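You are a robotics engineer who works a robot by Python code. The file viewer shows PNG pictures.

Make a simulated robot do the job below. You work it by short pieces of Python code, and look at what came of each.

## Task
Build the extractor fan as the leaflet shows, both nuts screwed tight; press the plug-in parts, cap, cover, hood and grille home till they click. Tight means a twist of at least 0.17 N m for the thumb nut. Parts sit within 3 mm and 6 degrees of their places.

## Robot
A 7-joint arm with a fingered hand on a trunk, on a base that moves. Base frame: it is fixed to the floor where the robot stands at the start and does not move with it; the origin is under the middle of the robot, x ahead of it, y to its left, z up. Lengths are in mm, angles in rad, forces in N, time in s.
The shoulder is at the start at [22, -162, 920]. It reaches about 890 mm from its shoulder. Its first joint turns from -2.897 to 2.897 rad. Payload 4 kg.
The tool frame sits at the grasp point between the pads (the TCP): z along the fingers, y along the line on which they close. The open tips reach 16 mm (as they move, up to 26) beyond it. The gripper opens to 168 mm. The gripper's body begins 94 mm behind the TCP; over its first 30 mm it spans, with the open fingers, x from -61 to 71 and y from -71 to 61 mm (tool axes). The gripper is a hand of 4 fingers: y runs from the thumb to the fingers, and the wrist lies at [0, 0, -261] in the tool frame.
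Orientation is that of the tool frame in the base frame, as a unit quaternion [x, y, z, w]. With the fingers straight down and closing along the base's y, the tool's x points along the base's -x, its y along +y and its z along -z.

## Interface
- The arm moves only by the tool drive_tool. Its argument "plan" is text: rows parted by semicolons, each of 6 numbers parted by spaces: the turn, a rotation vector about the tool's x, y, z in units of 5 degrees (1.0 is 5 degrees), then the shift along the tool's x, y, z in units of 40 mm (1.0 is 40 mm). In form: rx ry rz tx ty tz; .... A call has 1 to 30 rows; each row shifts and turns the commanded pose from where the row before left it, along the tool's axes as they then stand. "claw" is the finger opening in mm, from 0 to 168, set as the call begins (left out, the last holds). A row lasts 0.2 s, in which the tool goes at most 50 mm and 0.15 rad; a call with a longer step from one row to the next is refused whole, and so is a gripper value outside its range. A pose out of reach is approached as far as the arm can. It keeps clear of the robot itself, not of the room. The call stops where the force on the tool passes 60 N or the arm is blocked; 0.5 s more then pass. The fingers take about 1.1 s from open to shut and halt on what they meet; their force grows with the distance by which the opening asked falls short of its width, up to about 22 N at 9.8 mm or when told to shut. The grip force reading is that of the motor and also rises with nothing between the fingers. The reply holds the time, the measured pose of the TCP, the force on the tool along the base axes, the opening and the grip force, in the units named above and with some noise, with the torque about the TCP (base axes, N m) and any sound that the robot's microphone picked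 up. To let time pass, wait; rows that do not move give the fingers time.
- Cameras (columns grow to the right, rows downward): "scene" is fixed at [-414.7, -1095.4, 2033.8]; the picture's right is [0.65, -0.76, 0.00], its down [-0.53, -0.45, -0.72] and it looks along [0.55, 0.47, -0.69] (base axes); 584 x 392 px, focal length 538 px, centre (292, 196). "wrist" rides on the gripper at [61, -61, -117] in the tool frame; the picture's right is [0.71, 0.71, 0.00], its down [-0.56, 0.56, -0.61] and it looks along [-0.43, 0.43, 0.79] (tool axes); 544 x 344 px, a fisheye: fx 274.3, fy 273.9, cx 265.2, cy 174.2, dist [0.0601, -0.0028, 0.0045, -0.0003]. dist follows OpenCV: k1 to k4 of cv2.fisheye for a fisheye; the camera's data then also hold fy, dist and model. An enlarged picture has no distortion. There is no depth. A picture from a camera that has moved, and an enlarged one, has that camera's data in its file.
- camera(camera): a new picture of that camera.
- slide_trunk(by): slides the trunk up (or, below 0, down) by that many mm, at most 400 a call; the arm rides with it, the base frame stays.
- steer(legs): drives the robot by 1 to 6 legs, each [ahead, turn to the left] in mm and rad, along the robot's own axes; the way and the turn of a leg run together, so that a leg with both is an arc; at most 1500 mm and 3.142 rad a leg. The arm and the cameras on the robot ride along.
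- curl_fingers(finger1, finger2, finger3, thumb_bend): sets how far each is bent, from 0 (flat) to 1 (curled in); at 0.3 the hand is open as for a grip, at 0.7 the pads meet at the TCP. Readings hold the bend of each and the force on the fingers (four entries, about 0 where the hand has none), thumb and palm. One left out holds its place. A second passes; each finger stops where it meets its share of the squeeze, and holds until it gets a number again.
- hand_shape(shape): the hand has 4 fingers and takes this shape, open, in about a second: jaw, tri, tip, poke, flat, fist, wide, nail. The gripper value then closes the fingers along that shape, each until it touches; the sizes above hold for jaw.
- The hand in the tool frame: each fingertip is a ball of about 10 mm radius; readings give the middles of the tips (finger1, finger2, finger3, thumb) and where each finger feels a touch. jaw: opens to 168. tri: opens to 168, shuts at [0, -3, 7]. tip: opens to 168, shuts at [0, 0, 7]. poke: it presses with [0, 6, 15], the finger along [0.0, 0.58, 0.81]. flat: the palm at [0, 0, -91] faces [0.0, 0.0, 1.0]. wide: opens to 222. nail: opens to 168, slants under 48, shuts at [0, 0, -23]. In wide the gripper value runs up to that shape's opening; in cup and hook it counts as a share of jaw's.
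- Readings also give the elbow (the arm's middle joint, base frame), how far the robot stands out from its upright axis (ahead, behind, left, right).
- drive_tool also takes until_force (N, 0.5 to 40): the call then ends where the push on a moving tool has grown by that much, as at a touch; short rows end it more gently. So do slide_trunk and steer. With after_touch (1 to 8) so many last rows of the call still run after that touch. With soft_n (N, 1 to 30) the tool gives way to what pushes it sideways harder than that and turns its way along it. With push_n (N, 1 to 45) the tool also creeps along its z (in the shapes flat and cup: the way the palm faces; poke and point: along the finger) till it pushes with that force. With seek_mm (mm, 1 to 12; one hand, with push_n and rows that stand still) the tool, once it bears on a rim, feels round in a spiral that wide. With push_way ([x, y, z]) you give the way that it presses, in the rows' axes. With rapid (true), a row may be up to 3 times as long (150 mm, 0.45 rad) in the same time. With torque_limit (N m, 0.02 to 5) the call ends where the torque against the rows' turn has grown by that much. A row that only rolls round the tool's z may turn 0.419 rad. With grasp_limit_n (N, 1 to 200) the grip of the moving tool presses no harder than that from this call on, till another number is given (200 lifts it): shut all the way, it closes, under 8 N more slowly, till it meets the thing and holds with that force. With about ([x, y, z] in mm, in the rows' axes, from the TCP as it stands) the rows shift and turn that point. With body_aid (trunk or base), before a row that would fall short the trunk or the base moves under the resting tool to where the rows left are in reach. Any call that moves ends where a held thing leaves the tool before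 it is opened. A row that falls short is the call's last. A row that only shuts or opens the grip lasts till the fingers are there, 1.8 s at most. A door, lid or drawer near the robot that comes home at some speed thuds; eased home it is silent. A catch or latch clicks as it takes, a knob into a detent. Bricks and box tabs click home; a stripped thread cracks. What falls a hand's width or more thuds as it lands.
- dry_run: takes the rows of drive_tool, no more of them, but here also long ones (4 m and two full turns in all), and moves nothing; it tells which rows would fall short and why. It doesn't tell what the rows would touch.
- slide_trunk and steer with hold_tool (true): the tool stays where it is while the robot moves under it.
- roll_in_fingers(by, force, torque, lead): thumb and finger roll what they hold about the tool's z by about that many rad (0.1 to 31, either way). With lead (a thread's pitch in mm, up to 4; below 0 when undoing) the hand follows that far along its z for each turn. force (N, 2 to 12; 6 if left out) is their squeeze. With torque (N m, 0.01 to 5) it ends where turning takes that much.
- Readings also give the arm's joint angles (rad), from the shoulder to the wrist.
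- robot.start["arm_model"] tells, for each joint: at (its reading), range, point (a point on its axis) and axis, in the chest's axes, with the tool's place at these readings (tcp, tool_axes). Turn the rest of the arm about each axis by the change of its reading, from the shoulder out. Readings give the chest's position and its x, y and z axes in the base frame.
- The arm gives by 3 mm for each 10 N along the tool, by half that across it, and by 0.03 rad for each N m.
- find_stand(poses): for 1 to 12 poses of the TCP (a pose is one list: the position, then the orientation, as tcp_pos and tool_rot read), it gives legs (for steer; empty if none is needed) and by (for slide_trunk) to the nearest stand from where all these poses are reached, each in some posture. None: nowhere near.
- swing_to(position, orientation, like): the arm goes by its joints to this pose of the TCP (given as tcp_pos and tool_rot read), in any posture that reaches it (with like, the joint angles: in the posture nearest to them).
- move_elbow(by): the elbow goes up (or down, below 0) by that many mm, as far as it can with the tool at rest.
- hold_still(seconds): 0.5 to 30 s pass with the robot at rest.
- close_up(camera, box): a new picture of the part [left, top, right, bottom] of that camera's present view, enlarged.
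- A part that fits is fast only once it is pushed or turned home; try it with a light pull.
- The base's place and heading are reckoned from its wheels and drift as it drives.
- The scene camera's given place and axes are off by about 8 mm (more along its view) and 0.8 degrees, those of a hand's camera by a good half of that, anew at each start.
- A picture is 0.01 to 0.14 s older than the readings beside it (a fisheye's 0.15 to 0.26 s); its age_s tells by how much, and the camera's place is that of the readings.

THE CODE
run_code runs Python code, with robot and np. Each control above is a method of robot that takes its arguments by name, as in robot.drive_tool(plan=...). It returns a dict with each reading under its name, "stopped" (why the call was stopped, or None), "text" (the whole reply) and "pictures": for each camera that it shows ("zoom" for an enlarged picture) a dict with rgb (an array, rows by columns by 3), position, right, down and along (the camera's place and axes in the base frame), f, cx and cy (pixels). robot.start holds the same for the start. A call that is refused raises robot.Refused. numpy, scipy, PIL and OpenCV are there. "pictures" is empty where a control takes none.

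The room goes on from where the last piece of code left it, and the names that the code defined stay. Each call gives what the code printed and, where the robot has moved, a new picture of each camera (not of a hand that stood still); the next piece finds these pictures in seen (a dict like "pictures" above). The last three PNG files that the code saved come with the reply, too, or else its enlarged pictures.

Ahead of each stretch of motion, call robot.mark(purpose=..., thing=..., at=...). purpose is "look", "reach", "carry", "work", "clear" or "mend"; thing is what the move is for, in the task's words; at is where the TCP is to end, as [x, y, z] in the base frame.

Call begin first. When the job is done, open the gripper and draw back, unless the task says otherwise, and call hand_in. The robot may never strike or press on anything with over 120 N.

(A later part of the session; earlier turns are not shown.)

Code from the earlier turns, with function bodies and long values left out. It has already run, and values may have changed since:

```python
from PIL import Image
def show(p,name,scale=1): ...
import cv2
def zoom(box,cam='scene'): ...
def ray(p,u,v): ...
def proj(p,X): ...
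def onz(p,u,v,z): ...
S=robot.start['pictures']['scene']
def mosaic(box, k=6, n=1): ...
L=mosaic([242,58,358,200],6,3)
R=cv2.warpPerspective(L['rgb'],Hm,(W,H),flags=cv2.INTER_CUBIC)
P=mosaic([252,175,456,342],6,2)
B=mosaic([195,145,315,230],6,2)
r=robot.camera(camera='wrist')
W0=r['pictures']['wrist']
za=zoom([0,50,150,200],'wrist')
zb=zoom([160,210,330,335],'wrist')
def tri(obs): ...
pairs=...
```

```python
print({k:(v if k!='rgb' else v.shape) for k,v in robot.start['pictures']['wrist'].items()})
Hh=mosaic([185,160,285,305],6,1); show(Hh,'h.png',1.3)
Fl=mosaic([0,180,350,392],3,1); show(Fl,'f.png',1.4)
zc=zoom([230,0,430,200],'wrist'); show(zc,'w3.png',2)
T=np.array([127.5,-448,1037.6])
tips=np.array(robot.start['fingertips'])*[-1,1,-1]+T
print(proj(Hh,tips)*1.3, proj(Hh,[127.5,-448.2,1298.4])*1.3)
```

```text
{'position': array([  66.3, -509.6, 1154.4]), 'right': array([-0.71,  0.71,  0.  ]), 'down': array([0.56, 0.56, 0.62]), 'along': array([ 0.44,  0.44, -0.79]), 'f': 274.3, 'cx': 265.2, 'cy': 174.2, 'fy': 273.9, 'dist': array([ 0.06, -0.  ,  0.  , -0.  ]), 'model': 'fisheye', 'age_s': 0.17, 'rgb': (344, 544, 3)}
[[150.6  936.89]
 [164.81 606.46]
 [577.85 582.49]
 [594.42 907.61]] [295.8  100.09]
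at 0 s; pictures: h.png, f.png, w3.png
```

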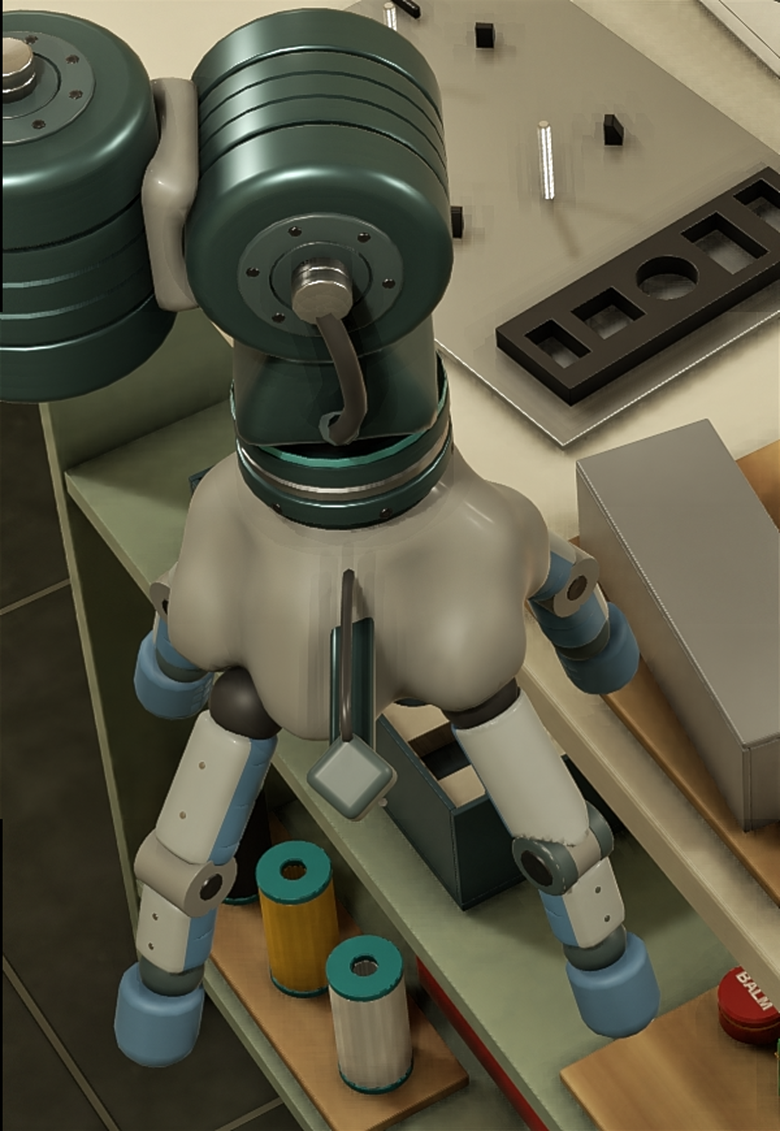

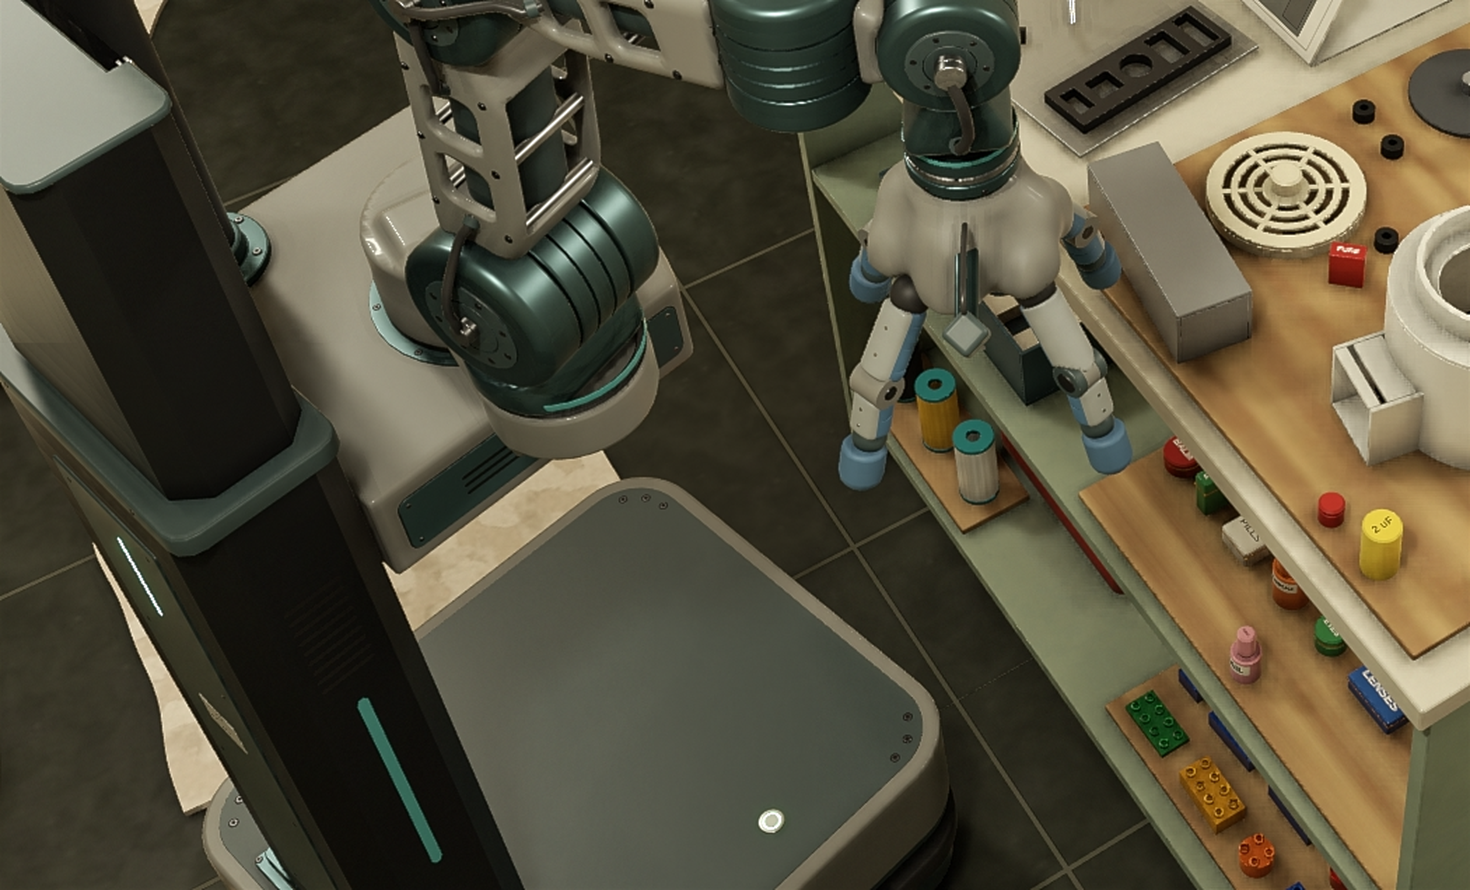

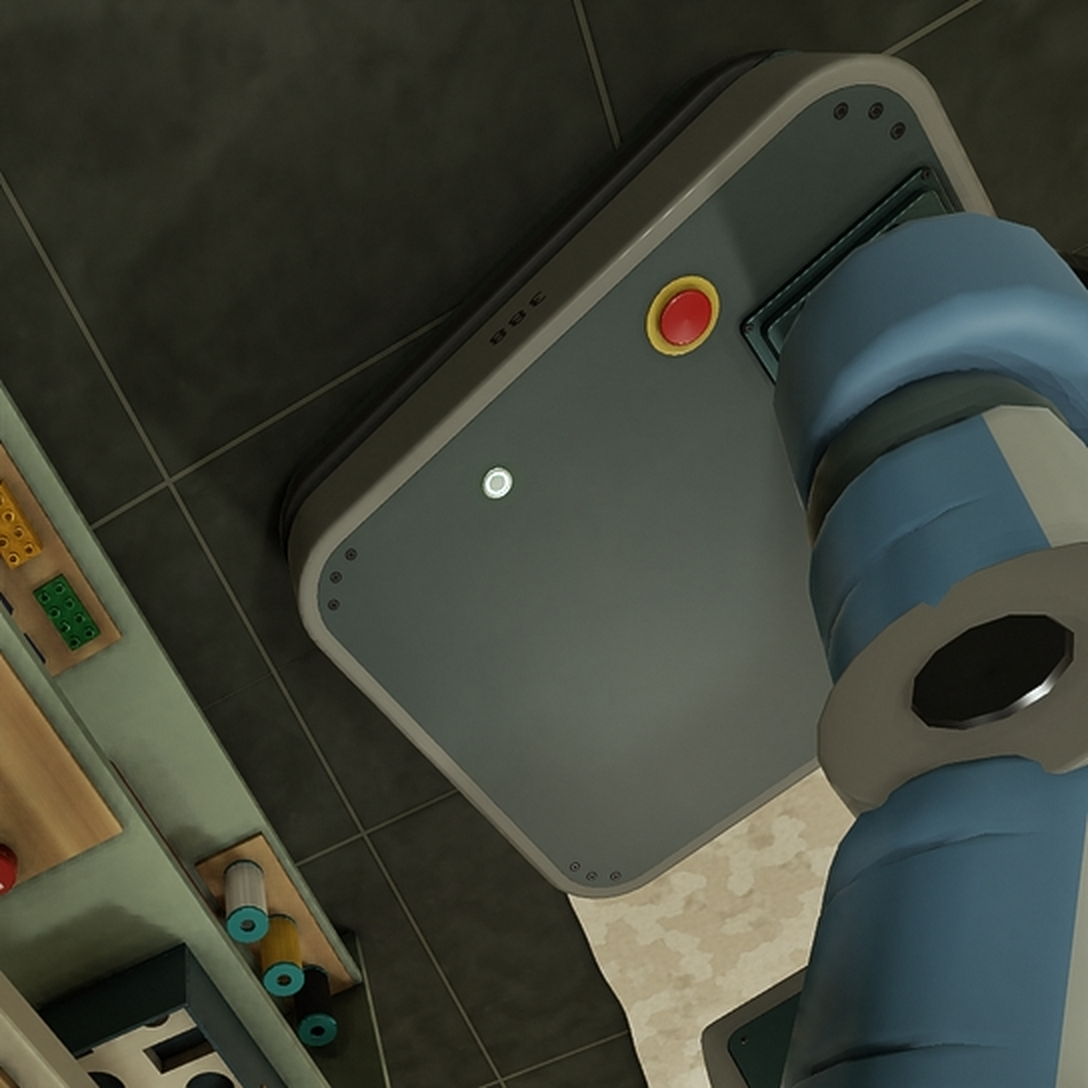

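```python
from scipy.spatial.transform import Rotation as Ro
from scipy.optimize import least_squares
def axes(p): return np.array([p['right'],p['down'],p['along']]).T
def corr(p,d):
    # d: shift(3) and turn(3) in the camera's own axes
    A=axes(p); A2=A@Ro.from_rotvec(d[3:6]).as_matrix()
    q=dict(p); q.update(position=np.array(p['position'])+A@d[:3],right=A2[:,0],down=A2[:,1],along=A2[:,2]); return q
def isS(p): return abs(p['position'][2]-2033.8)<1
obs=dict(pairs)
obs.update(fa=((Fl,1067/1.4,868/1.4),(zc,168/2,482/2)),fb=((Fl,855/1.4,545/1.4),(zc,362/2,833/2)),fc=((Fl,683/1.4,288/1.4),(zc,497/2,1078/2)),
 led=((Fl,771/1.4,821/1.4),(zc,497/2,483/2)),sc1=((Fl,907/1.4,738/1.4),(zc,336/2,577/2)),sc2=((Fl,646/1.4,497/1.4),(zc,592/2,875/2)))
names=list(obs)
tipo=np.array([[158,1025],[175,680],[597,655],[612,990]])/1.3
def res(x):
    ds,dw=x[:6],x[6:12]; X=dict(zip(names,x[12:].reshape(-1,3))); r=[]
    for k in names:
        for p,u,v in obs[k]:
            q=corr(p,ds if isS(p) else dw); r+=list((proj(q,X[k])-[u,v])/1.2)
    r+=list(((proj(corr(Hh,ds),tips)-tipo)/8).ravel())
    r+=list(ds/[8,8,15,.012,.012,.012])+list(dw/[4,4,6,.007,.007,.007])
    r+=[X[k][2]/1 for k in('fa','fb','fc')]
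    r+=[X['bc1'][2]-X['bc2'][2],X['pc1'][2]-X['pc3'][2],X['s1'][2]-X['s2'][2],X['s1b'][2]-X['pc1'][2],X['sc1'][2]-X['sc2'][2],(X['bc1'][2]-X['pc1'][2])/3]
    r+=[X['cov'][2]-X[k][2] for k in('cov2','cov3','cov4')]+list(X['s1'][:2]-X['s1b'][:2])
    r+=[(X['sc1'][0]-X['sc2'][0]),(X['sc1'][1]+X['sc2'][1])]
    return np.array(r)
x0=np.r_[np.zeros(12),np.concatenate([tri(obs[k])[0] for k in names])]
s=least_squares(res,x0,x_scale='jac'); print(s.cost,s.x[:3],np.degrees(s.x[3:6]),s.x[6:9],np.degrees(s.x[9:12]))
for k,X in zip(names,s.x[12:].reshape(-1,3)): print(k,X)
print(res(s.x))
DS,DW=s.x[:6].copy(),s.x[6:12].copy()
```

```text
27.318217333890967 [ 9.18 -7.04 14.69] [ 0.84 -0.87 -1.04] [-4.4  -4.37  1.59] [ 0.28  0.86 -0.5 ]
bc1 [ 274.09 -657.96  779.2 ]
bc2 [ 699.   -765.74  779.74]
grom [ 350.68 -663.63  793.53]
pc1 [ 452.5  -188.47  778.34]
pc3 [670.74  79.21 778.53]
s1 [559.57 -74.52 820.46]
s2 [571.56  35.72 820.41]
s1b [559.64 -74.9  778.3 ]
cov [ 348.74 -388.46  832.5 ]
cov2 [ 399.29 -410.39  832.8 ]
cov3 [ 465.07 -260.85  832.73]
cov4 [ 414.44 -236.67  832.16]
fa [ 291.61 -282.82   -0.07]
fb [401.66 144.03   0.  ]
fc [509.29 570.05  -0.03]
led [  71.5  -161.49  241.66]
sc1 [ 204.6  -188.64  239.89]
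sc2 [206.46 188.54 240.37]
[-0.51  0.17 -0.67  0.36  0.26 -0.18  0.42 -0.56  0.15 -0.34  0.22 -0.45 -0.25  0.48 -0.39  0.81  0.   -0.22  0.02 -0.51  0.4   0.55  0.24  0.62  0.41  0.06
  0.65  0.15 -0.32 -0.61 -0.11 -0.74 -0.21  0.86 -0.29  1.05  0.11 -1.45  0.21 -1.81  0.1  -0.35  0.15 -0.56  0.2   0.84  0.21  1.27 -0.24 -0.43 -0.3  -0.54
 -0.13  0.01 -0.2   0.    0.51  0.17  0.81  0.35 -0.28 -0.12 -0.34 -0.16  0.71 -1.04 -1.36  1.24 -1.78  1.43  0.51 -0.83  0.36 -0.7   1.03  0.12  0.58  0.96
 -0.09  0.68  1.15 -0.88  0.98  1.22 -1.26 -1.51 -1.1  -1.09  0.27  0.7   2.14 -1.25 -0.07  0.   -0.03 -0.53 -0.19  0.05 -0.04 -0.48  0.29 -0.3  -0.22  0.34
 -0.07  0.39 -1.85 -0.1 ]
at 0 s; pictures: none, as the robot has not moved
```

```python
Pc=corr(P,DS);Bc=corr(B,DS);Sc=corr(S,DS)
def pp(u,v,z): return onz(Pc,u/1.25,v/1.25,z)
Z=779.5
lay={'g1':pp(780,1060,Z+12),'g2':pp(545,230,Z+12),'g3':pp(596,292,Z+12),'g4':pp(586,458,Z+12),'nut1':pp(998,261,Z+12),'spacer':pp(1046,872,Z+12),'cap':pp(487,935,Z+20),'capac':pp(578,976,Z+45),
'timer':pp(940,878,Z+36),'fuse':pp(517,484,Z+32),'damp':pp(986,320,Z+36),'term':pp(808,393,Z+30),'motor':pp(1063,402,Z+30),'mhole':pp(1153,401,Z+3),'imp':pp(1183,645,Z+3),'filter':pp(738,202,Z+4),'grille':pp(407,378,Z+15),'shutter':pp(875,210,Z+65),'hood':pp(790,510,Z+125)}
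for k,v in lay.items(): print(k,v)
for n,(u,v) in dict(t_near_r=(337,352),t_far_r=(467,268),t_near_l=(177,153),t_far_l=(280,119)).items(): print(n,onz(Sc,u,v,775))
Lc=corr(L,DS)
print('leaf',onz(Lc,632/1.5,1238/1.5,775),onz(Lc,53/1.5,688/1.5,775))
def Rdown(yaw): return Ro.from_euler('z',yaw,degrees=True)*Ro.from_quat([0,1,0,0])
poses=[list(lay[k])+list(Rdown(0).as_quat()) for k in ['g1','imp','nut1','filter','cap']]+[[571,36,800]+list(Rdown(0).as_quat()),[640,-140,800]+list(Rdown(0).as_quat()),[580,80,1000]+list(Rdown(0).as_quat()),[600,-650,950]+list(Rdown(0).as_quat())]
print(robot.find_stand(poses=[[float(a) for a in p] for p in poses])['text'])
```

```text
g1 [ 351.58 -663.01  791.5 ]
g2 [ 629.89 -326.84  791.5 ]
g3 [ 614.68 -367.67  791.5 ]
g4 [ 535.63 -425.51  791.5 ]
nut1 [ 746.79 -486.54  791.5 ]
spacer [ 485.92 -687.56  791.5 ]
cap [ 318.48 -552.27  799.5 ]
capac [ 311.95 -599.03  824.5 ]
timer [ 440.39 -667.74  815.5 ]
fuse [ 490.68 -424.37  811.5 ]
damp [ 691.76 -514.76  815.5 ]
term [ 612.34 -481.09  809.5 ]
motor [ 678.84 -563.11  809.5 ]
mhole [ 728.66 -579.55  782.5 ]
imp [ 622.53 -662.39  782.5 ]
filter [ 707.92 -374.72  783.5 ]
grille [ 518.73 -342.01  794.5 ]
shutter [ 688.59 -456.09  844.5 ]
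hood [ 480.64 -559.57  904.5 ]
t_near_r [ 240.34 -686.23  775.  ]
t_far_r [ 719.6  -802.09  775.  ]
t_near_l [495.42 270.88 775.  ]
t_far_l [912.38 133.64 775.  ]
leaf [ 653.71 -253.69  775.  ] [752.96 156.25 775.  ]
legs: None
by: None
at 0 s; pictures: scene, wrist
```

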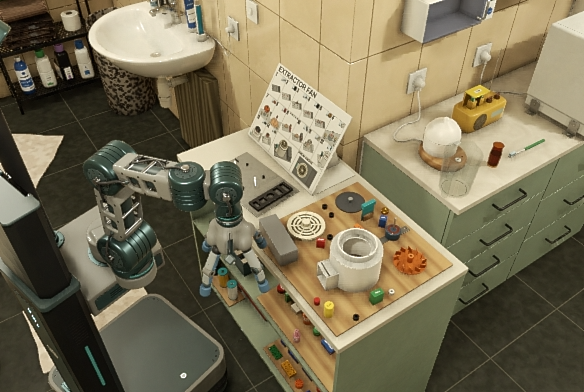

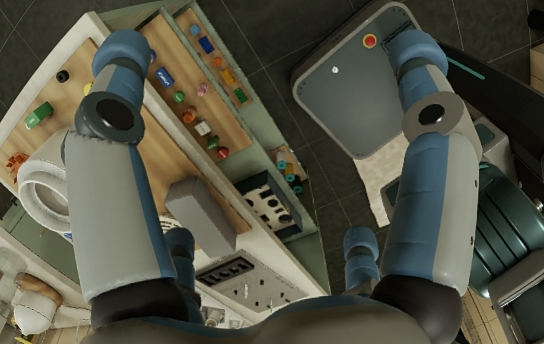

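```python
Flc=corr(Fl,DS);zcc=corr(zc,DW)
th=np.radians(-14.9); nn=np.array([np.cos(th),np.sin(th),0]); tt=np.array([-np.sin(th),np.cos(th),0])
def nt(X): return np.array([X@nn,X@tt,X[2]])
for a,b in [((967,530),(262,833)),((1105,705),(122,636)),((1079,490),(122,830))]:
    X,e=tri([(Flc,a[0]/1.4,a[1]/1.4),(zcc,b[0]/2,b[1]/2)]);print(X,e,nt(X))
for z in (0,60,100,130):
    print(z,[nt(onz(zcc,u/2,v/2,z)) for u,v in [(0,385),(340,930)]],[nt(onz(Flc,u/1.4,v/1.4,z)) for u,v in [(900,480),(1170,885)]])
for z in (100,150,230): print(z,[ (onz(zcc,u/2,v/2,z),round(np.hypot(*onz(zcc,u/2,v/2,z)[:2]))) for u,v in [(283,520),(290,560),(300,615)]])
zbc=corr(zb,DW); zac=corr(za,DW)
print([nt(onz(zbc,u/2,v/2,775)) for u,v in [(480,0),(1045,650)]], nt(onz(zac,652/2,10/2,775)))
# leaflet plane
for (u,v) in [(333,43),(990,535)]:
    d=ray(Lc,u/1.5,v/1.5)
    tgt=nt(onz(Lc,53/1.5,688/1.5,775))[1] if u<500 else nt(onz(Lc,632/1.5,1238/1.5,775))[1]
    k=(tgt-Lc['position']@tt)/(d@tt); print(nt(Lc['position']+k*d))
print(nt(onz(Lc,53/1.5,688/1.5,775)),nt(onz(Lc,632/1.5,1238/1.5,775)))
```

```text
[442.11   4.48 116.18] [3.0, 3.0] [426.1  118.01 116.18]
[ 398.44 -234.33  101.56] [0.8, 0.8] [ 445.29 -124.    101.56]
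[ 387.77 -230.52  450.52] [0.8, 0.8] [ 434.   -123.06  450.52]
0 [array([ 444.02, -342.3 ,    0.  ]), array([428.45, 354.58,   0.  ])] [array([430.9 , 291.91,  -0.  ]), array([ 427.15, -267.59,    0.  ])]
60 [array([ 431.17, -349.47,   60.  ]), array([416.41, 311.07,  60.  ])] [array([415.11, 249.03,  60.  ]), array([ 411.48, -293.92,   60.  ])]
100 [array([ 422.61, -354.25,  100.  ]), array([408.39, 282.06, 100.  ])] [array([404.59, 220.45, 100.  ]), array([ 401.03, -311.47,  100.  ])]
130 [array([ 416.19, -357.83,  130.  ]), array([402.37, 260.3 , 130.  ])] [array([396.7 , 199.01, 130.  ]), array([ 393.19, -324.63,  130.  ])]
100 [(array([ 223.09, -209.56,  100.  ]), 306), (array([ 241.44, -178.91,  100.  ]), 300), (array([ 267.7 , -134.39,  100.  ]), 300)]
150 [(array([ 215.69, -224.07,  150.  ]), 311), (array([ 233.17, -194.88,  150.  ]), 304), (array([ 258.18, -152.48,  150.  ]), 300)]
230 [(array([ 203.85, -247.29,  230.  ]), 320), (array([ 219.93, -220.43,  230.  ]), 311), (array([ 242.94, -181.43,  230.  ]), 303)]
[array([ 408.75, -228.85,  775.  ]), array([401.46, 258.19, 775.  ])] [ 416.   -596.16  775.  ]
[ 834.74  344.61 1039.27]
[ 842.26  -77.07 1040.8 ]
[687.46 344.61 775.  ] [696.97 -77.07 775.  ]
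at 0 s; pictures: none, as the robot has not moved
```

```python
from scipy.spatial.transform import Slerp
from scipy.ndimage import gaussian_filter1d
ST=dict(robot.start); LOG=[]
def upd(r,quiet=False):
    global ST
    if 'tcp_pos' in r: ST=r
    LOG.append({k:v for k,v in r.items() if k!='pictures'})
    if not quiet: brief(r)
    return r
def yawof(q):
    Rm=Ro.from_quat(q).as_matrix(); return np.degrees(np.arctan2(Rm[1,1],Rm[0,1]))-90
def brief(r):
    Rm=Ro.from_quat(r['tool_rot']).as_matrix()
    known={'stopped','text','time_s','tcp_pos','tool_rot','wrist_force','wrist_torque','opening','grip_force','shape','bend','finger forces','fingertips','joint angles','elbow','trunk travel left (down, up)','robot x, y, heading','stands out','chest position','chest axes','pictures'}
    print('t',r['time_s'],'tcp',r['tcp_pos'],'yaw %.1f'%yawof(r['tool_rot']),'tilt',np.degrees(Rm[:2,2]),'F',r['wrist_force'],'T',r['wrist_torque'],'op',r['opening'],'gf',r['grip_force'],'ff',r['finger forces'],'STOP: %s'%r['stopped'] if r['stopped'] else '',{k:v for k,v in r.items() if k not in known})
def cur(): return np.array(ST['tcp_pos'],float),Ro.from_quat(ST['tool_rot'])
def rows_from(p0,R0,ps,Rs):
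    out=[]
    for p,Rn in zip(ps,Rs):
        out.append(np.r_[(R0.inv()*Rn).as_rotvec()/np.radians(5),R0.inv().apply(p-p0)/40]); p0,R0=p,Rn
    return out
def fmt(rows): return '; '.join(' '.join('%.5f'%a for a in r) for r in rows)
def path(wps,v=42,w=0.135,blend=25,p0=None,R0=None,ease=True):
    # wps: list of (pos, Rotation or None[, speed]); rounded corners, eased ends
    if p0 is None: p0,R0=cur()
    Ps=[p0];Rs=[R0];Ts=[0.]
    for wp in wps:
        p=np.array(wp[0],float);Rn=wp[1] if wp[1] is not None else Rs[-1]; vv=wp[2] if len(wp)>2 else v
        dt=max(np.linalg.norm(p-Ps[-1])/vv,(Rs[-1].inv()*Rn).magnitude()/w,1e-3)
        Ps.append(p);Rs.append(Rn);Ts.append(Ts[-1]+dt)
    Ps=np.array(Ps);Ts=np.array(Ts);sl=Slerp(Ts,Ro.concatenate(Rs))
    pad=0.7 if ease else 0
    n=max(1,int(np.ceil(Ts[-1]+2*pad))); K=20
    t=np.clip(np.linspace(-pad,Ts[-1]+pad,n*K+1),0,Ts[-1])
    pos=np.stack([np.interp(t,Ts,Ps[:,i]) for i in range(3)],1)
    if ease:
        from scipy.ndimage import uniform_filter1d
        m=int(1.3*K)|1; pos=uniform_filter1d(pos,m,axis=0,mode='nearest'); t=np.clip(uniform_filter1d(t,m,mode='nearest'),0,Ts[-1])
    pos=pos[K::K];t=t[K::K];pos[-1]=Ps[-1];t[-1]=Ts[-1]
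    return rows_from(p0,R0,pos,sl(t))
def go(wps,v=42,w=0.135,still=0,quiet=False,ease=True,**kw):
    rows=path(wps,v,w,ease=ease)+[np.zeros(6)]*still
    while rows:
        r=upd(robot.drive_tool(plan=fmt(rows[:30]),**kw),quiet); rows=rows[30:]; kw.pop('claw',None)
        if r['stopped']: break
    return r
def dry(wps,**k):
    rows=path(wps,**k); print(len(rows),robot.dry_run(plan=fmt(rows[:30]))['text'])
dry([([400,0,1040],Rdown(-75))])
robot.mark(purpose='reach',thing='rubber grommet',at=[430,-350,1040])
r=upd(robot.hand_shape(shape='nail')); print(r['text'])
```

```text
14 every row is in reach
fingertips at the last pose, as now bent (base frame): [[376.0, 89.0, 1033.0], [490.0, 24.0, 1033.0], [424.0, -90.0, 1033.0], [310.0, -24.0, 1033.0]]
t 0.9 tcp [127.5, -448.0, 1037.6] yaw 0.0 tilt [0. 0.] F [0.5, 0.1, -0.7] T [0.02, -0.01, -0.04] op 168.0 gf 0.0 ff [0.0, 0.0, 0.0, 0.0, 0.1, 0.0]  {}
time_s: 0.9
tcp_pos: [127.5, -448.0, 1037.6]
tool_rot: [0.0, 1.0, 0.0, 0.0]
wrist_force: [0.5, 0.1, -0.7]
wrist_torque: [0.02, -0.01, -0.04]
opening: 168.0
grip_force: 0.0
shape: nail
bend: [0.07, 0.3, 0.07, 0.3]
finger forces: [0.0, 0.0, 0.0, 0.0, 0.1, 0.0]
fingertips: [[120.8, 0.1, -10.3], [0.4, 92.8, 7.3], [-121.6, 0.3, -9.7], [0.2, -93.2, 6.7]]
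joint angles: [1.801, -0.44, -0.024, 1.595, -0.616, 1.571, -2.314]
elbow: [30.9, -190.2, 1265.4]
trunk travel left (down, up): [-484.0, 106.0]
robot x, y, heading: [0.5, 3.1, 0.001]
stands out: [262.0, 255.0, 267.0, 553.0]
chest position: [-0.0, -0.2, 999.3]
chest axes: [[1.0, 0.0, 0.0], [0.0, 1.0, 0.0001], [0.0, -0.0001, 1.0]]
at 1 s; pictures: scene, wrist
```

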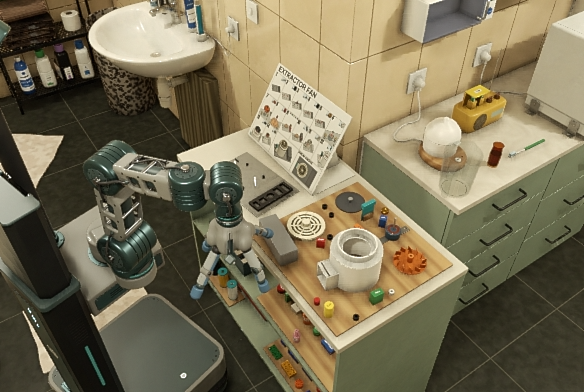

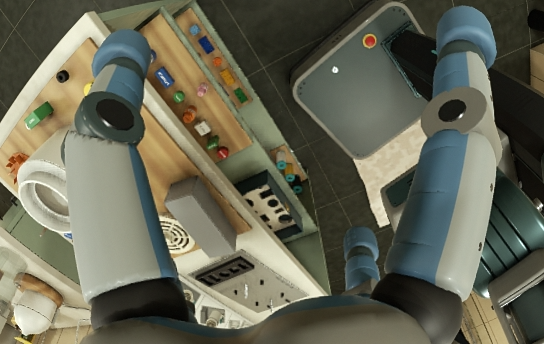

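```python
r=go([([400,0,1040],Rdown(-75))],claw=30); print(r['text'])
```

```text
t 4.3 tcp [397.5, -1.3, 1039.9] yaw -75.0 tilt [-0.09  0.07] F [0.6, -0.2, -0.5] T [0.01, -0.01, -0.01] op 30.5 gf 0.0 ff [0.0, 0.0, 0.0, 0.0, 0.0, 0.0]  {"joints allow a turn about the tool's z of": [3.84, -4.363]}
time_s: 4.3
tcp_pos: [397.5, -1.3, 1039.9]
tool_rot: [0.609, 0.793, 0.0, -0.001]
wrist_force: [0.6, -0.2, -0.5]
wrist_torque: [0.01, -0.01, -0.01]
opening: 30.5
grip_force: 0.0
shape: nail
bend: [0.05, 0.7, 0.05, 0.45]
finger forces: [0.0, 0.0, 0.0, 0.0, 0.0, 0.0]
fingertips: [[124.5, -0.4, -12.6], [-0.5, 25.3, -24.1], [-123.7, -0.1, -13.3], [0.2, -23.8, -22.6]]
joint angles: [1.189, -1.777, -0.003, 1.569, 0.374, 1.58, -0.051]
elbow: [151.7, -134.7, 1262.7]
joints allow a turn about the tool's z of: [3.84, -4.363]
trunk travel left (down, up): [-484.0, 106.0]
robot x, y, heading: [0.5, 3.1, 0.001]
stands out: [493.0, 255.0, 267.0, 267.0]
chest position: [-0.2, -0.2, 999.6]
chest axes: [[1.0, 0.0, 0.0002], [0.0, 1.0, 0.0001], [-0.0002, -0.0001, 1.0]]
at 4 s; pictures: scene, wrist
```

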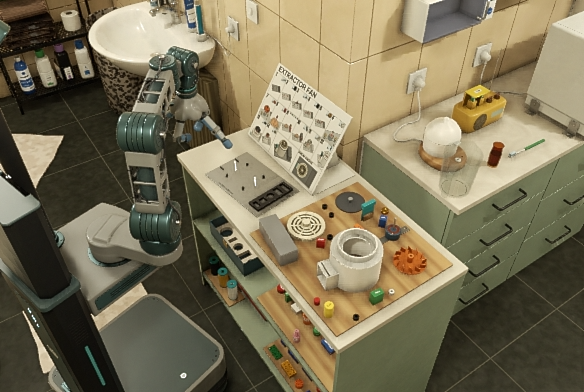

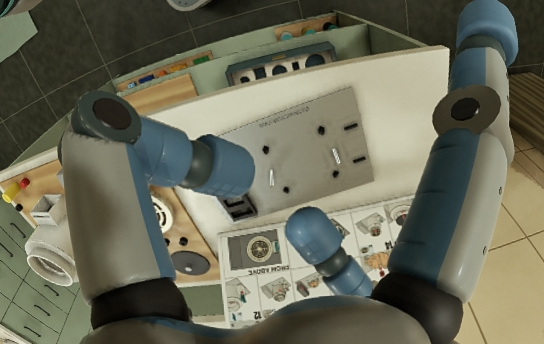

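```python
H1=mosaic([150,70,247,160],6,1); show(H1,'a.png',2)
z=zoom([170,80,390,260],'wrist'); show(z,'b.png',2); V1=z
z=zoom([0,150,230,300],'wrist'); show(z,'c.png',2); V2=z
np.set_printoptions(precision=4); print({k:(v if k!='rgb' else v.shape) for k,v in z.items()}); np.set_printoptions(precision=2)
```

```text
{'position': array([ 325.3,   40.8, 1156.5]), 'right': array([ 0.4976,  0.8674, -0.0016]), 'down': array([ 0.6863, -0.3925,  0.6122]), 'along': array([ 0.5304, -0.3058, -0.7907]), 'f': 418.2, 'cx': 597.8, 'cy': 154.9, 'age_s': 0.196, 'rgb': (544, 544, 3)}
at 4 s; pictures: a.png, b.png, c.png
```

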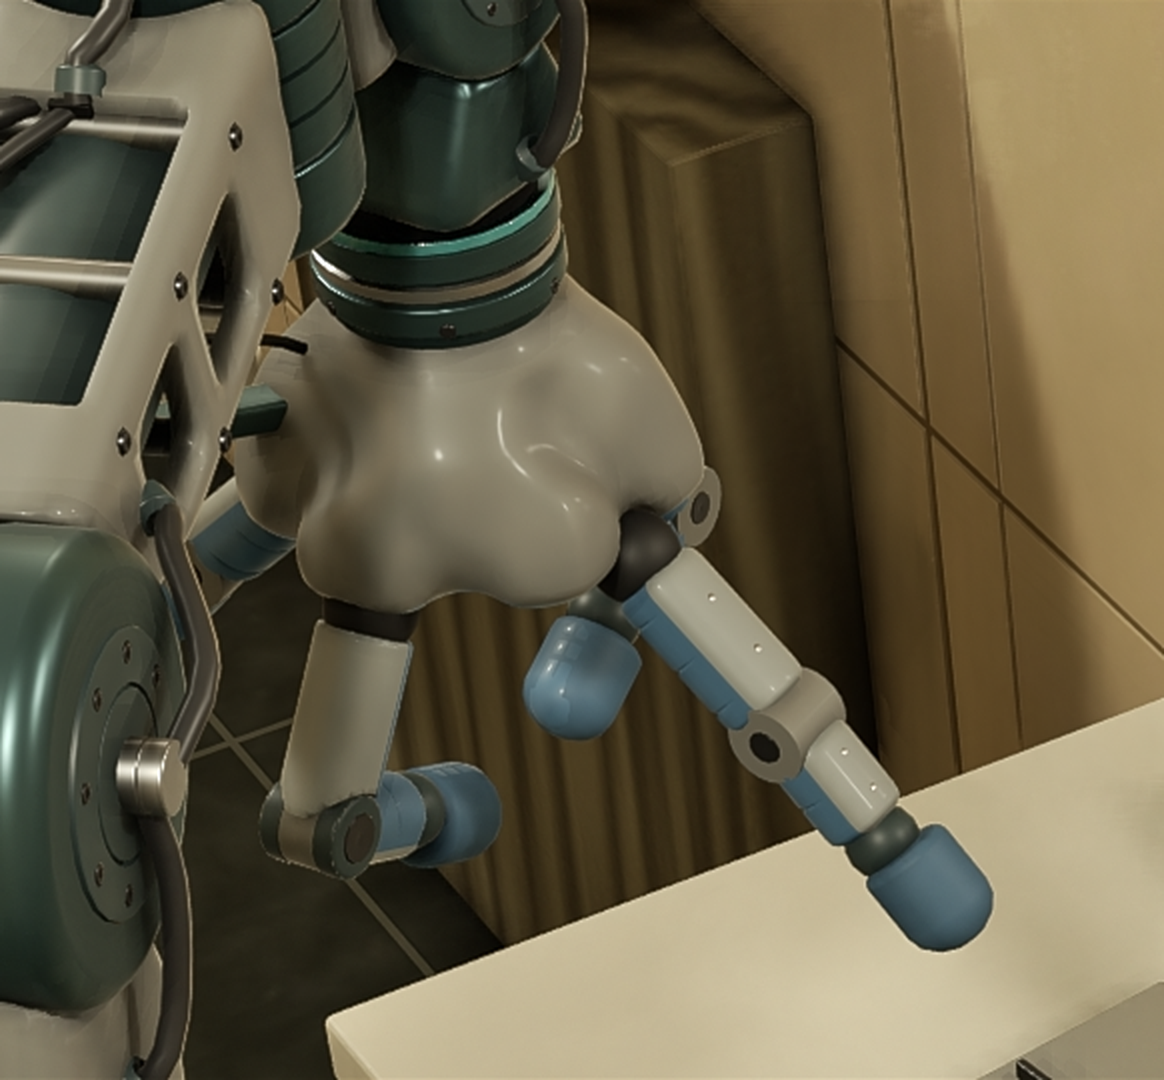

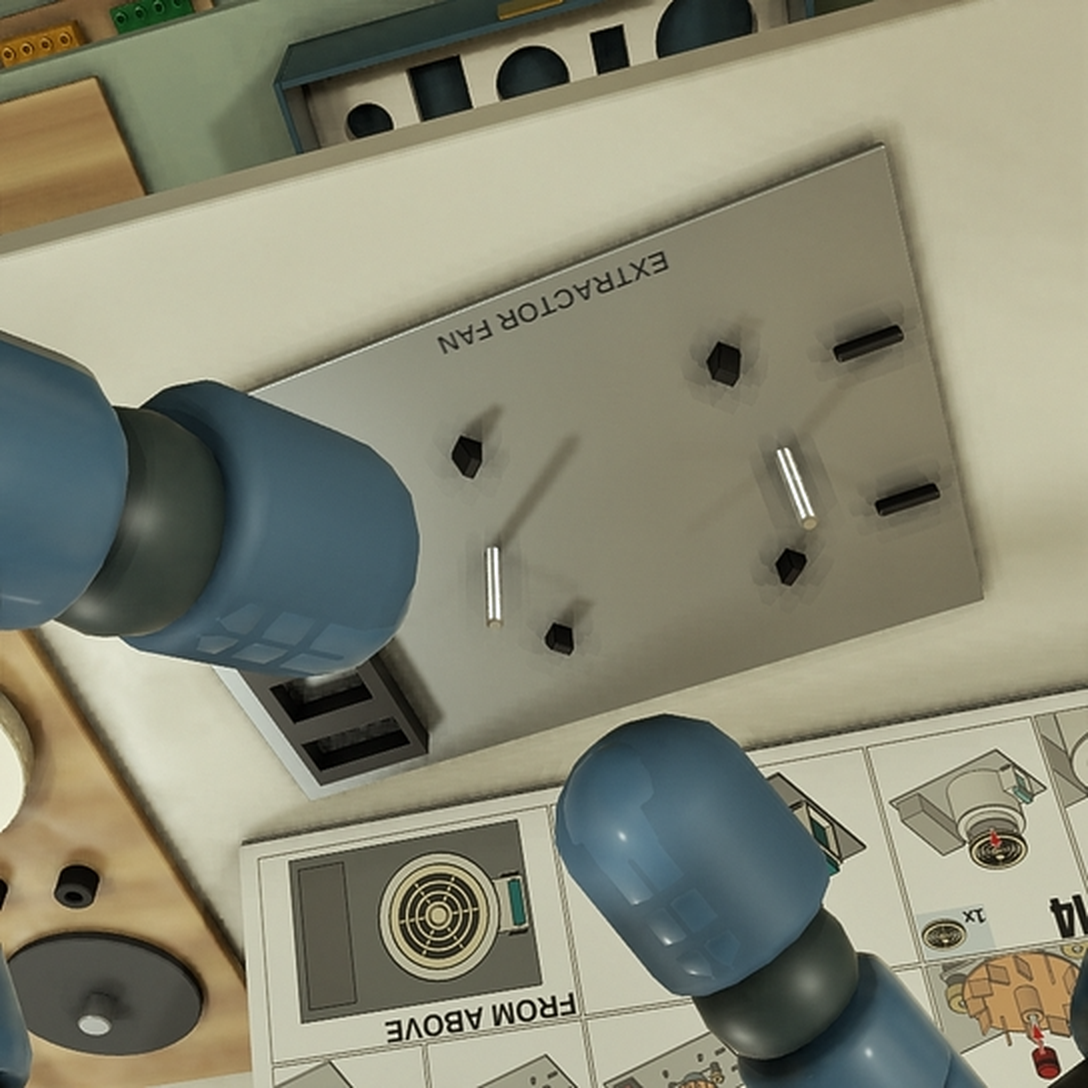

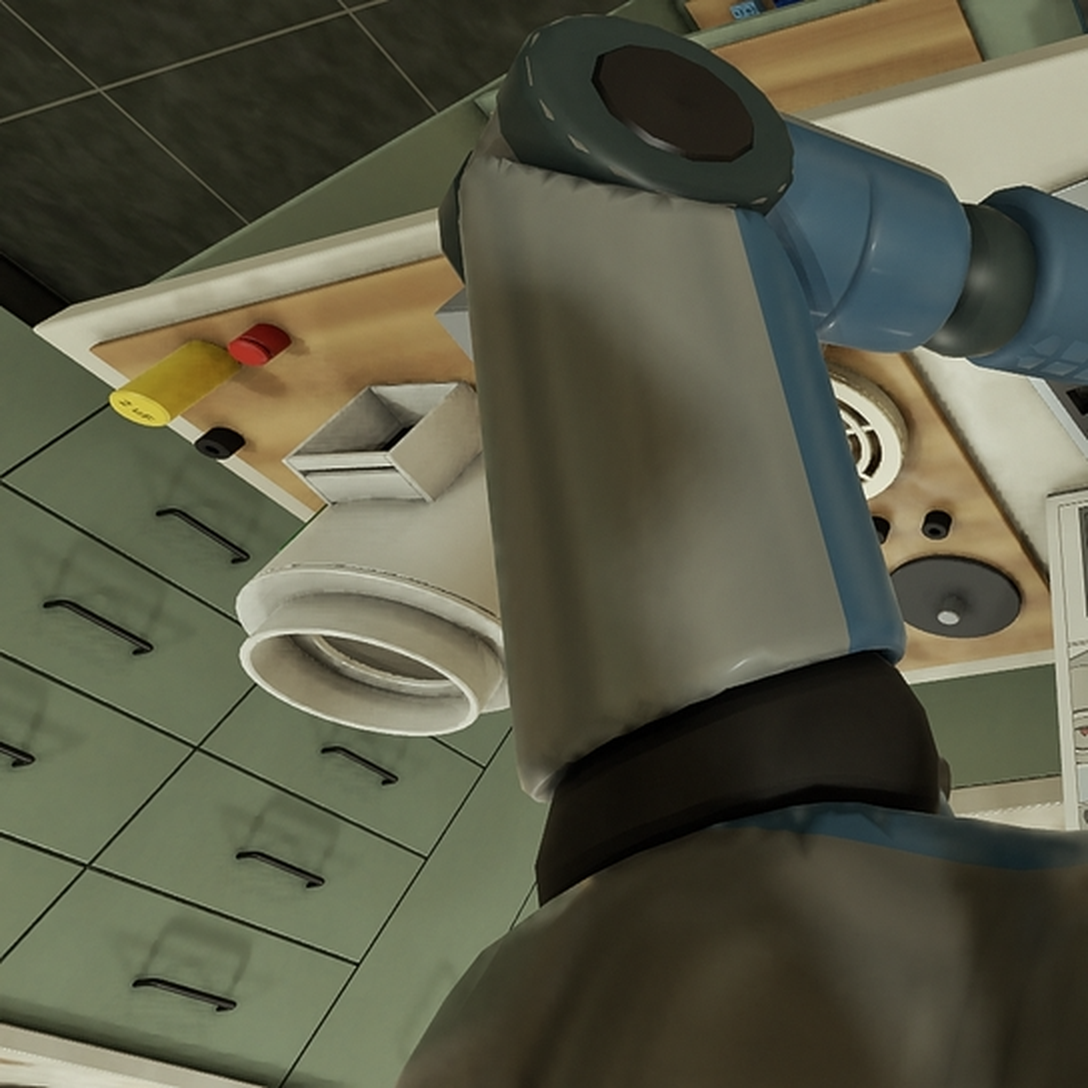

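```python
B2=mosaic([200,146,305,222],6,4); show(B2,'a.png',2)
V3=zoom([250,115,350,215],'wrist'); V4=zoom([300,85,400,200],'wrist'); V5=zoom([210,160,300,240],'wrist');V6=zoom([130,210,230,290],'wrist')
robot.mark(purpose='reach',thing='rubber grommet',at=[430,-350,1040])
r=upd(robot.steer(legs=[[0,-1.831],[120,0],[172.8,1.571]])); print(r['text'])
```

```text
t 13.9 tcp [447.4, -335.8, 1040.2] yaw -86.7 tilt [-0.17  0.16] F [0.3, -0.3, 0.0] T [-0.02, -0.01, 0.02] op 30.5 gf 0.1 ff [0.1, 0.1, 0.0, 0.0, 0.1, 0.0]  {}
time_s: 13.9
tcp_pos: [447.4, -335.8, 1040.2]
tool_rot: [0.686, 0.727, 0.0, -0.002]
wrist_force: [0.3, -0.3, 0.0]
wrist_torque: [-0.02, -0.01, 0.02]
opening: 30.5
grip_force: 0.1
shape: nail
bend: [0.05, 0.7, 0.05, 0.45]
finger forces: [0.1, 0.1, 0.0, 0.0, 0.1, 0.0]
fingertips: [[124.5, -0.4, -12.6], [-0.5, 25.3, -24.1], [-123.7, -0.1, -13.3], [0.2, -23.8, -22.6]]
joint angles: [1.175, -1.765, -0.014, 1.58, 0.367, 1.578, -0.044]
elbow: [177.8, -416.8, 1263.7]
trunk travel left (down, up): [-484.0, 106.0]
robot x, y, heading: [57.0, -249.5, -0.205]
stands out: [493.0, 263.0, 267.0, 267.0]
chest position: [58.0, -251.9, 999.8]
chest axes: [[0.9786, -0.2057, -0.0002], [0.2057, 0.9786, -0.0001], [0.0002, 0.0, 1.0]]
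at 14 s; pictures: scene, wrist, a.png
```

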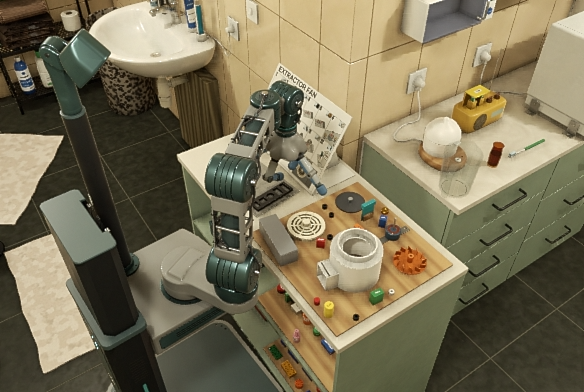

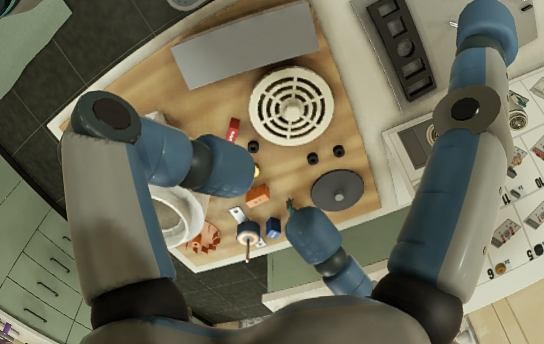

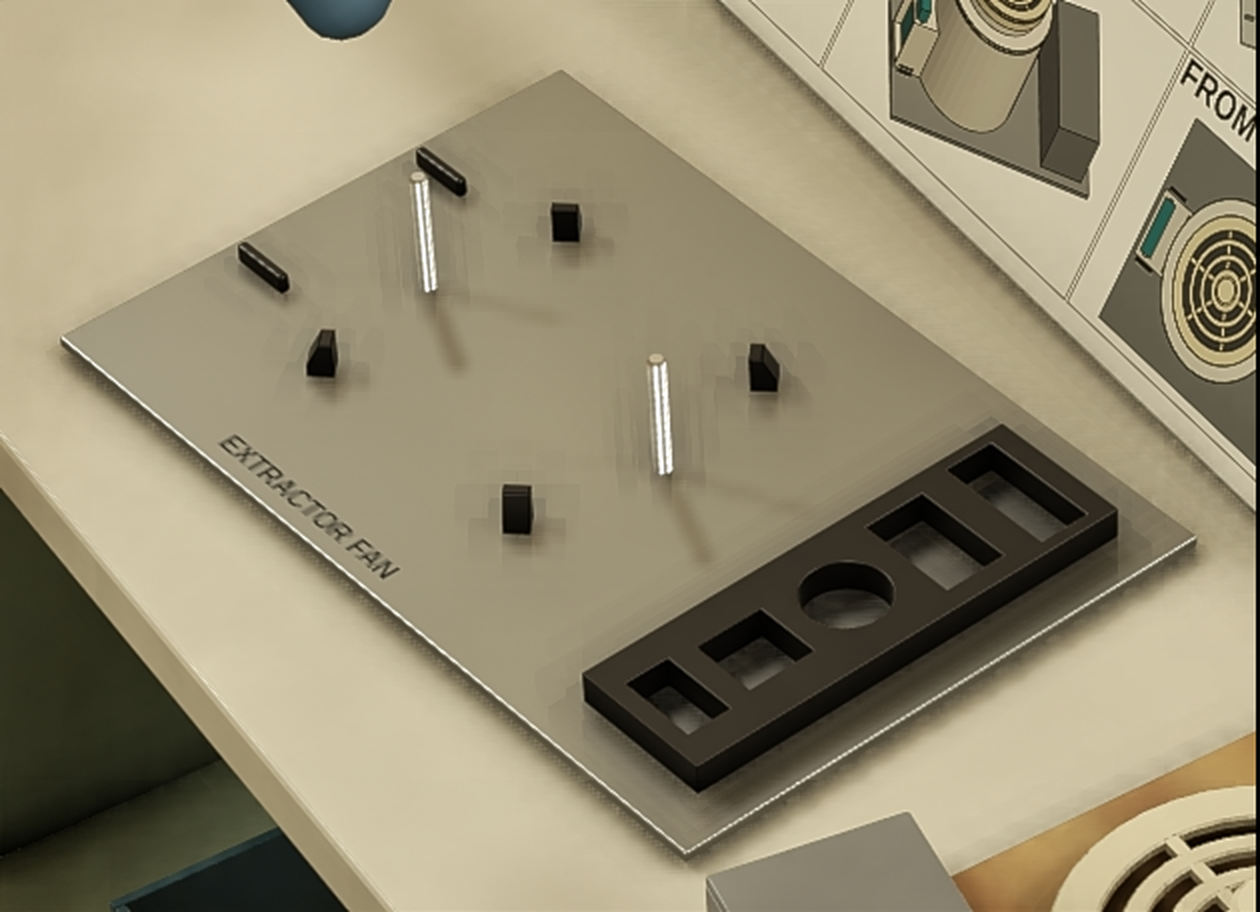

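```python
robot.mark(purpose='reach',thing='rubber grommet',at=[630,-327,797])
r=upd(robot.hand_shape(shape='tip')); print(r['fingertips'])
def wmosaic(box,f=1400,tile=88):
    # sharp, undistorted mosaic of a box of the wrist view (the enlarged pictures share the camera's axes)
    l,t,r,b=box; nx=max(1,int(np.ceil((r-l)/(tile-10))));ny=max(1,int(np.ceil((b-t)/(tile-10))))
    zs=[]
    for i in range(nx):
        for j in range(ny):
            x0=l+(r-l-tile)*(i/(nx-1) if nx>1 else .5); y0=t+(b-t-tile)*(j/(ny-1) if ny>1 else .5)
            zs.append(zoom([max(0,x0),max(0,y0),min(544,x0+tile),min(344,y0+tile)],'wrist'))
    ex=np.array([[-z['cx']/z['f'],-z['cy']/z['f'],(z['rgb'].shape[1]-z['cx'])/z['f'],(z['rgb'].shape[0]-z['cy'])/z['f']] for z in zs])
    x0,y0=ex[:,:2].min(0);x1,y1=ex[:,2:].max(0)
    Wd,Ht=int((x1-x0)*f),int((y1-y0)*f);cx,cy=-x0*f,-y0*f
    acc=np.zeros((Ht,Wd,3),np.float32);cnt=np.zeros((Ht,Wd,1),np.float32)
    for z in zs:
        s=f/z['f'];M=np.array([[s,0,cx-s*(z['cx']-.5)-.5],[0,s,cy-s*(z['cy']-.5)-.5]])
        im=cv2.warpAffine(z['rgb'].astype(np.float32),M,(Wd,Ht),flags=cv2.INTER_CUBIC)
        m=cv2.warpAffine(np.ones(z['rgb'].shape[:2],np.float32),M,(Wd,Ht))>0.999
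        m=cv2.erode(m.astype(np.uint8),np.ones((3,3),np.uint8))[...,None];acc+=im*m;cnt+=m
    o=dict(zs[0]);o.update(rgb=np.clip(acc/np.maximum(cnt,1),0,255).astype(np.uint8),f=f,cx=cx,cy=cy,tips=np.array(ST['fingertips']));return o
M1=wmosaic([165,10,440,280],f=1300); print(M1['rgb'].shape); show(M1,'a.png')
```

```text
t 14.8 tcp [447.3, -335.7, 1040.3] yaw -86.7 tilt [-0.17  0.16] F [-0.2, 0.1, 0.4] T [-0.04, -0.02, 0.03] op 164.3 gf 0.0 ff [0.0, 0.0, 0.0, 0.0, 0.0, 0.0]  {}
[[124.5, -0.4, -12.6], [0.7, 87.7, 7.9], [-123.7, -0.1, -13.3], [-0.2, -90.2, 6.9]]
(1616, 1626, 3)
at 15 s; pictures: scene, wrist, a.png
```

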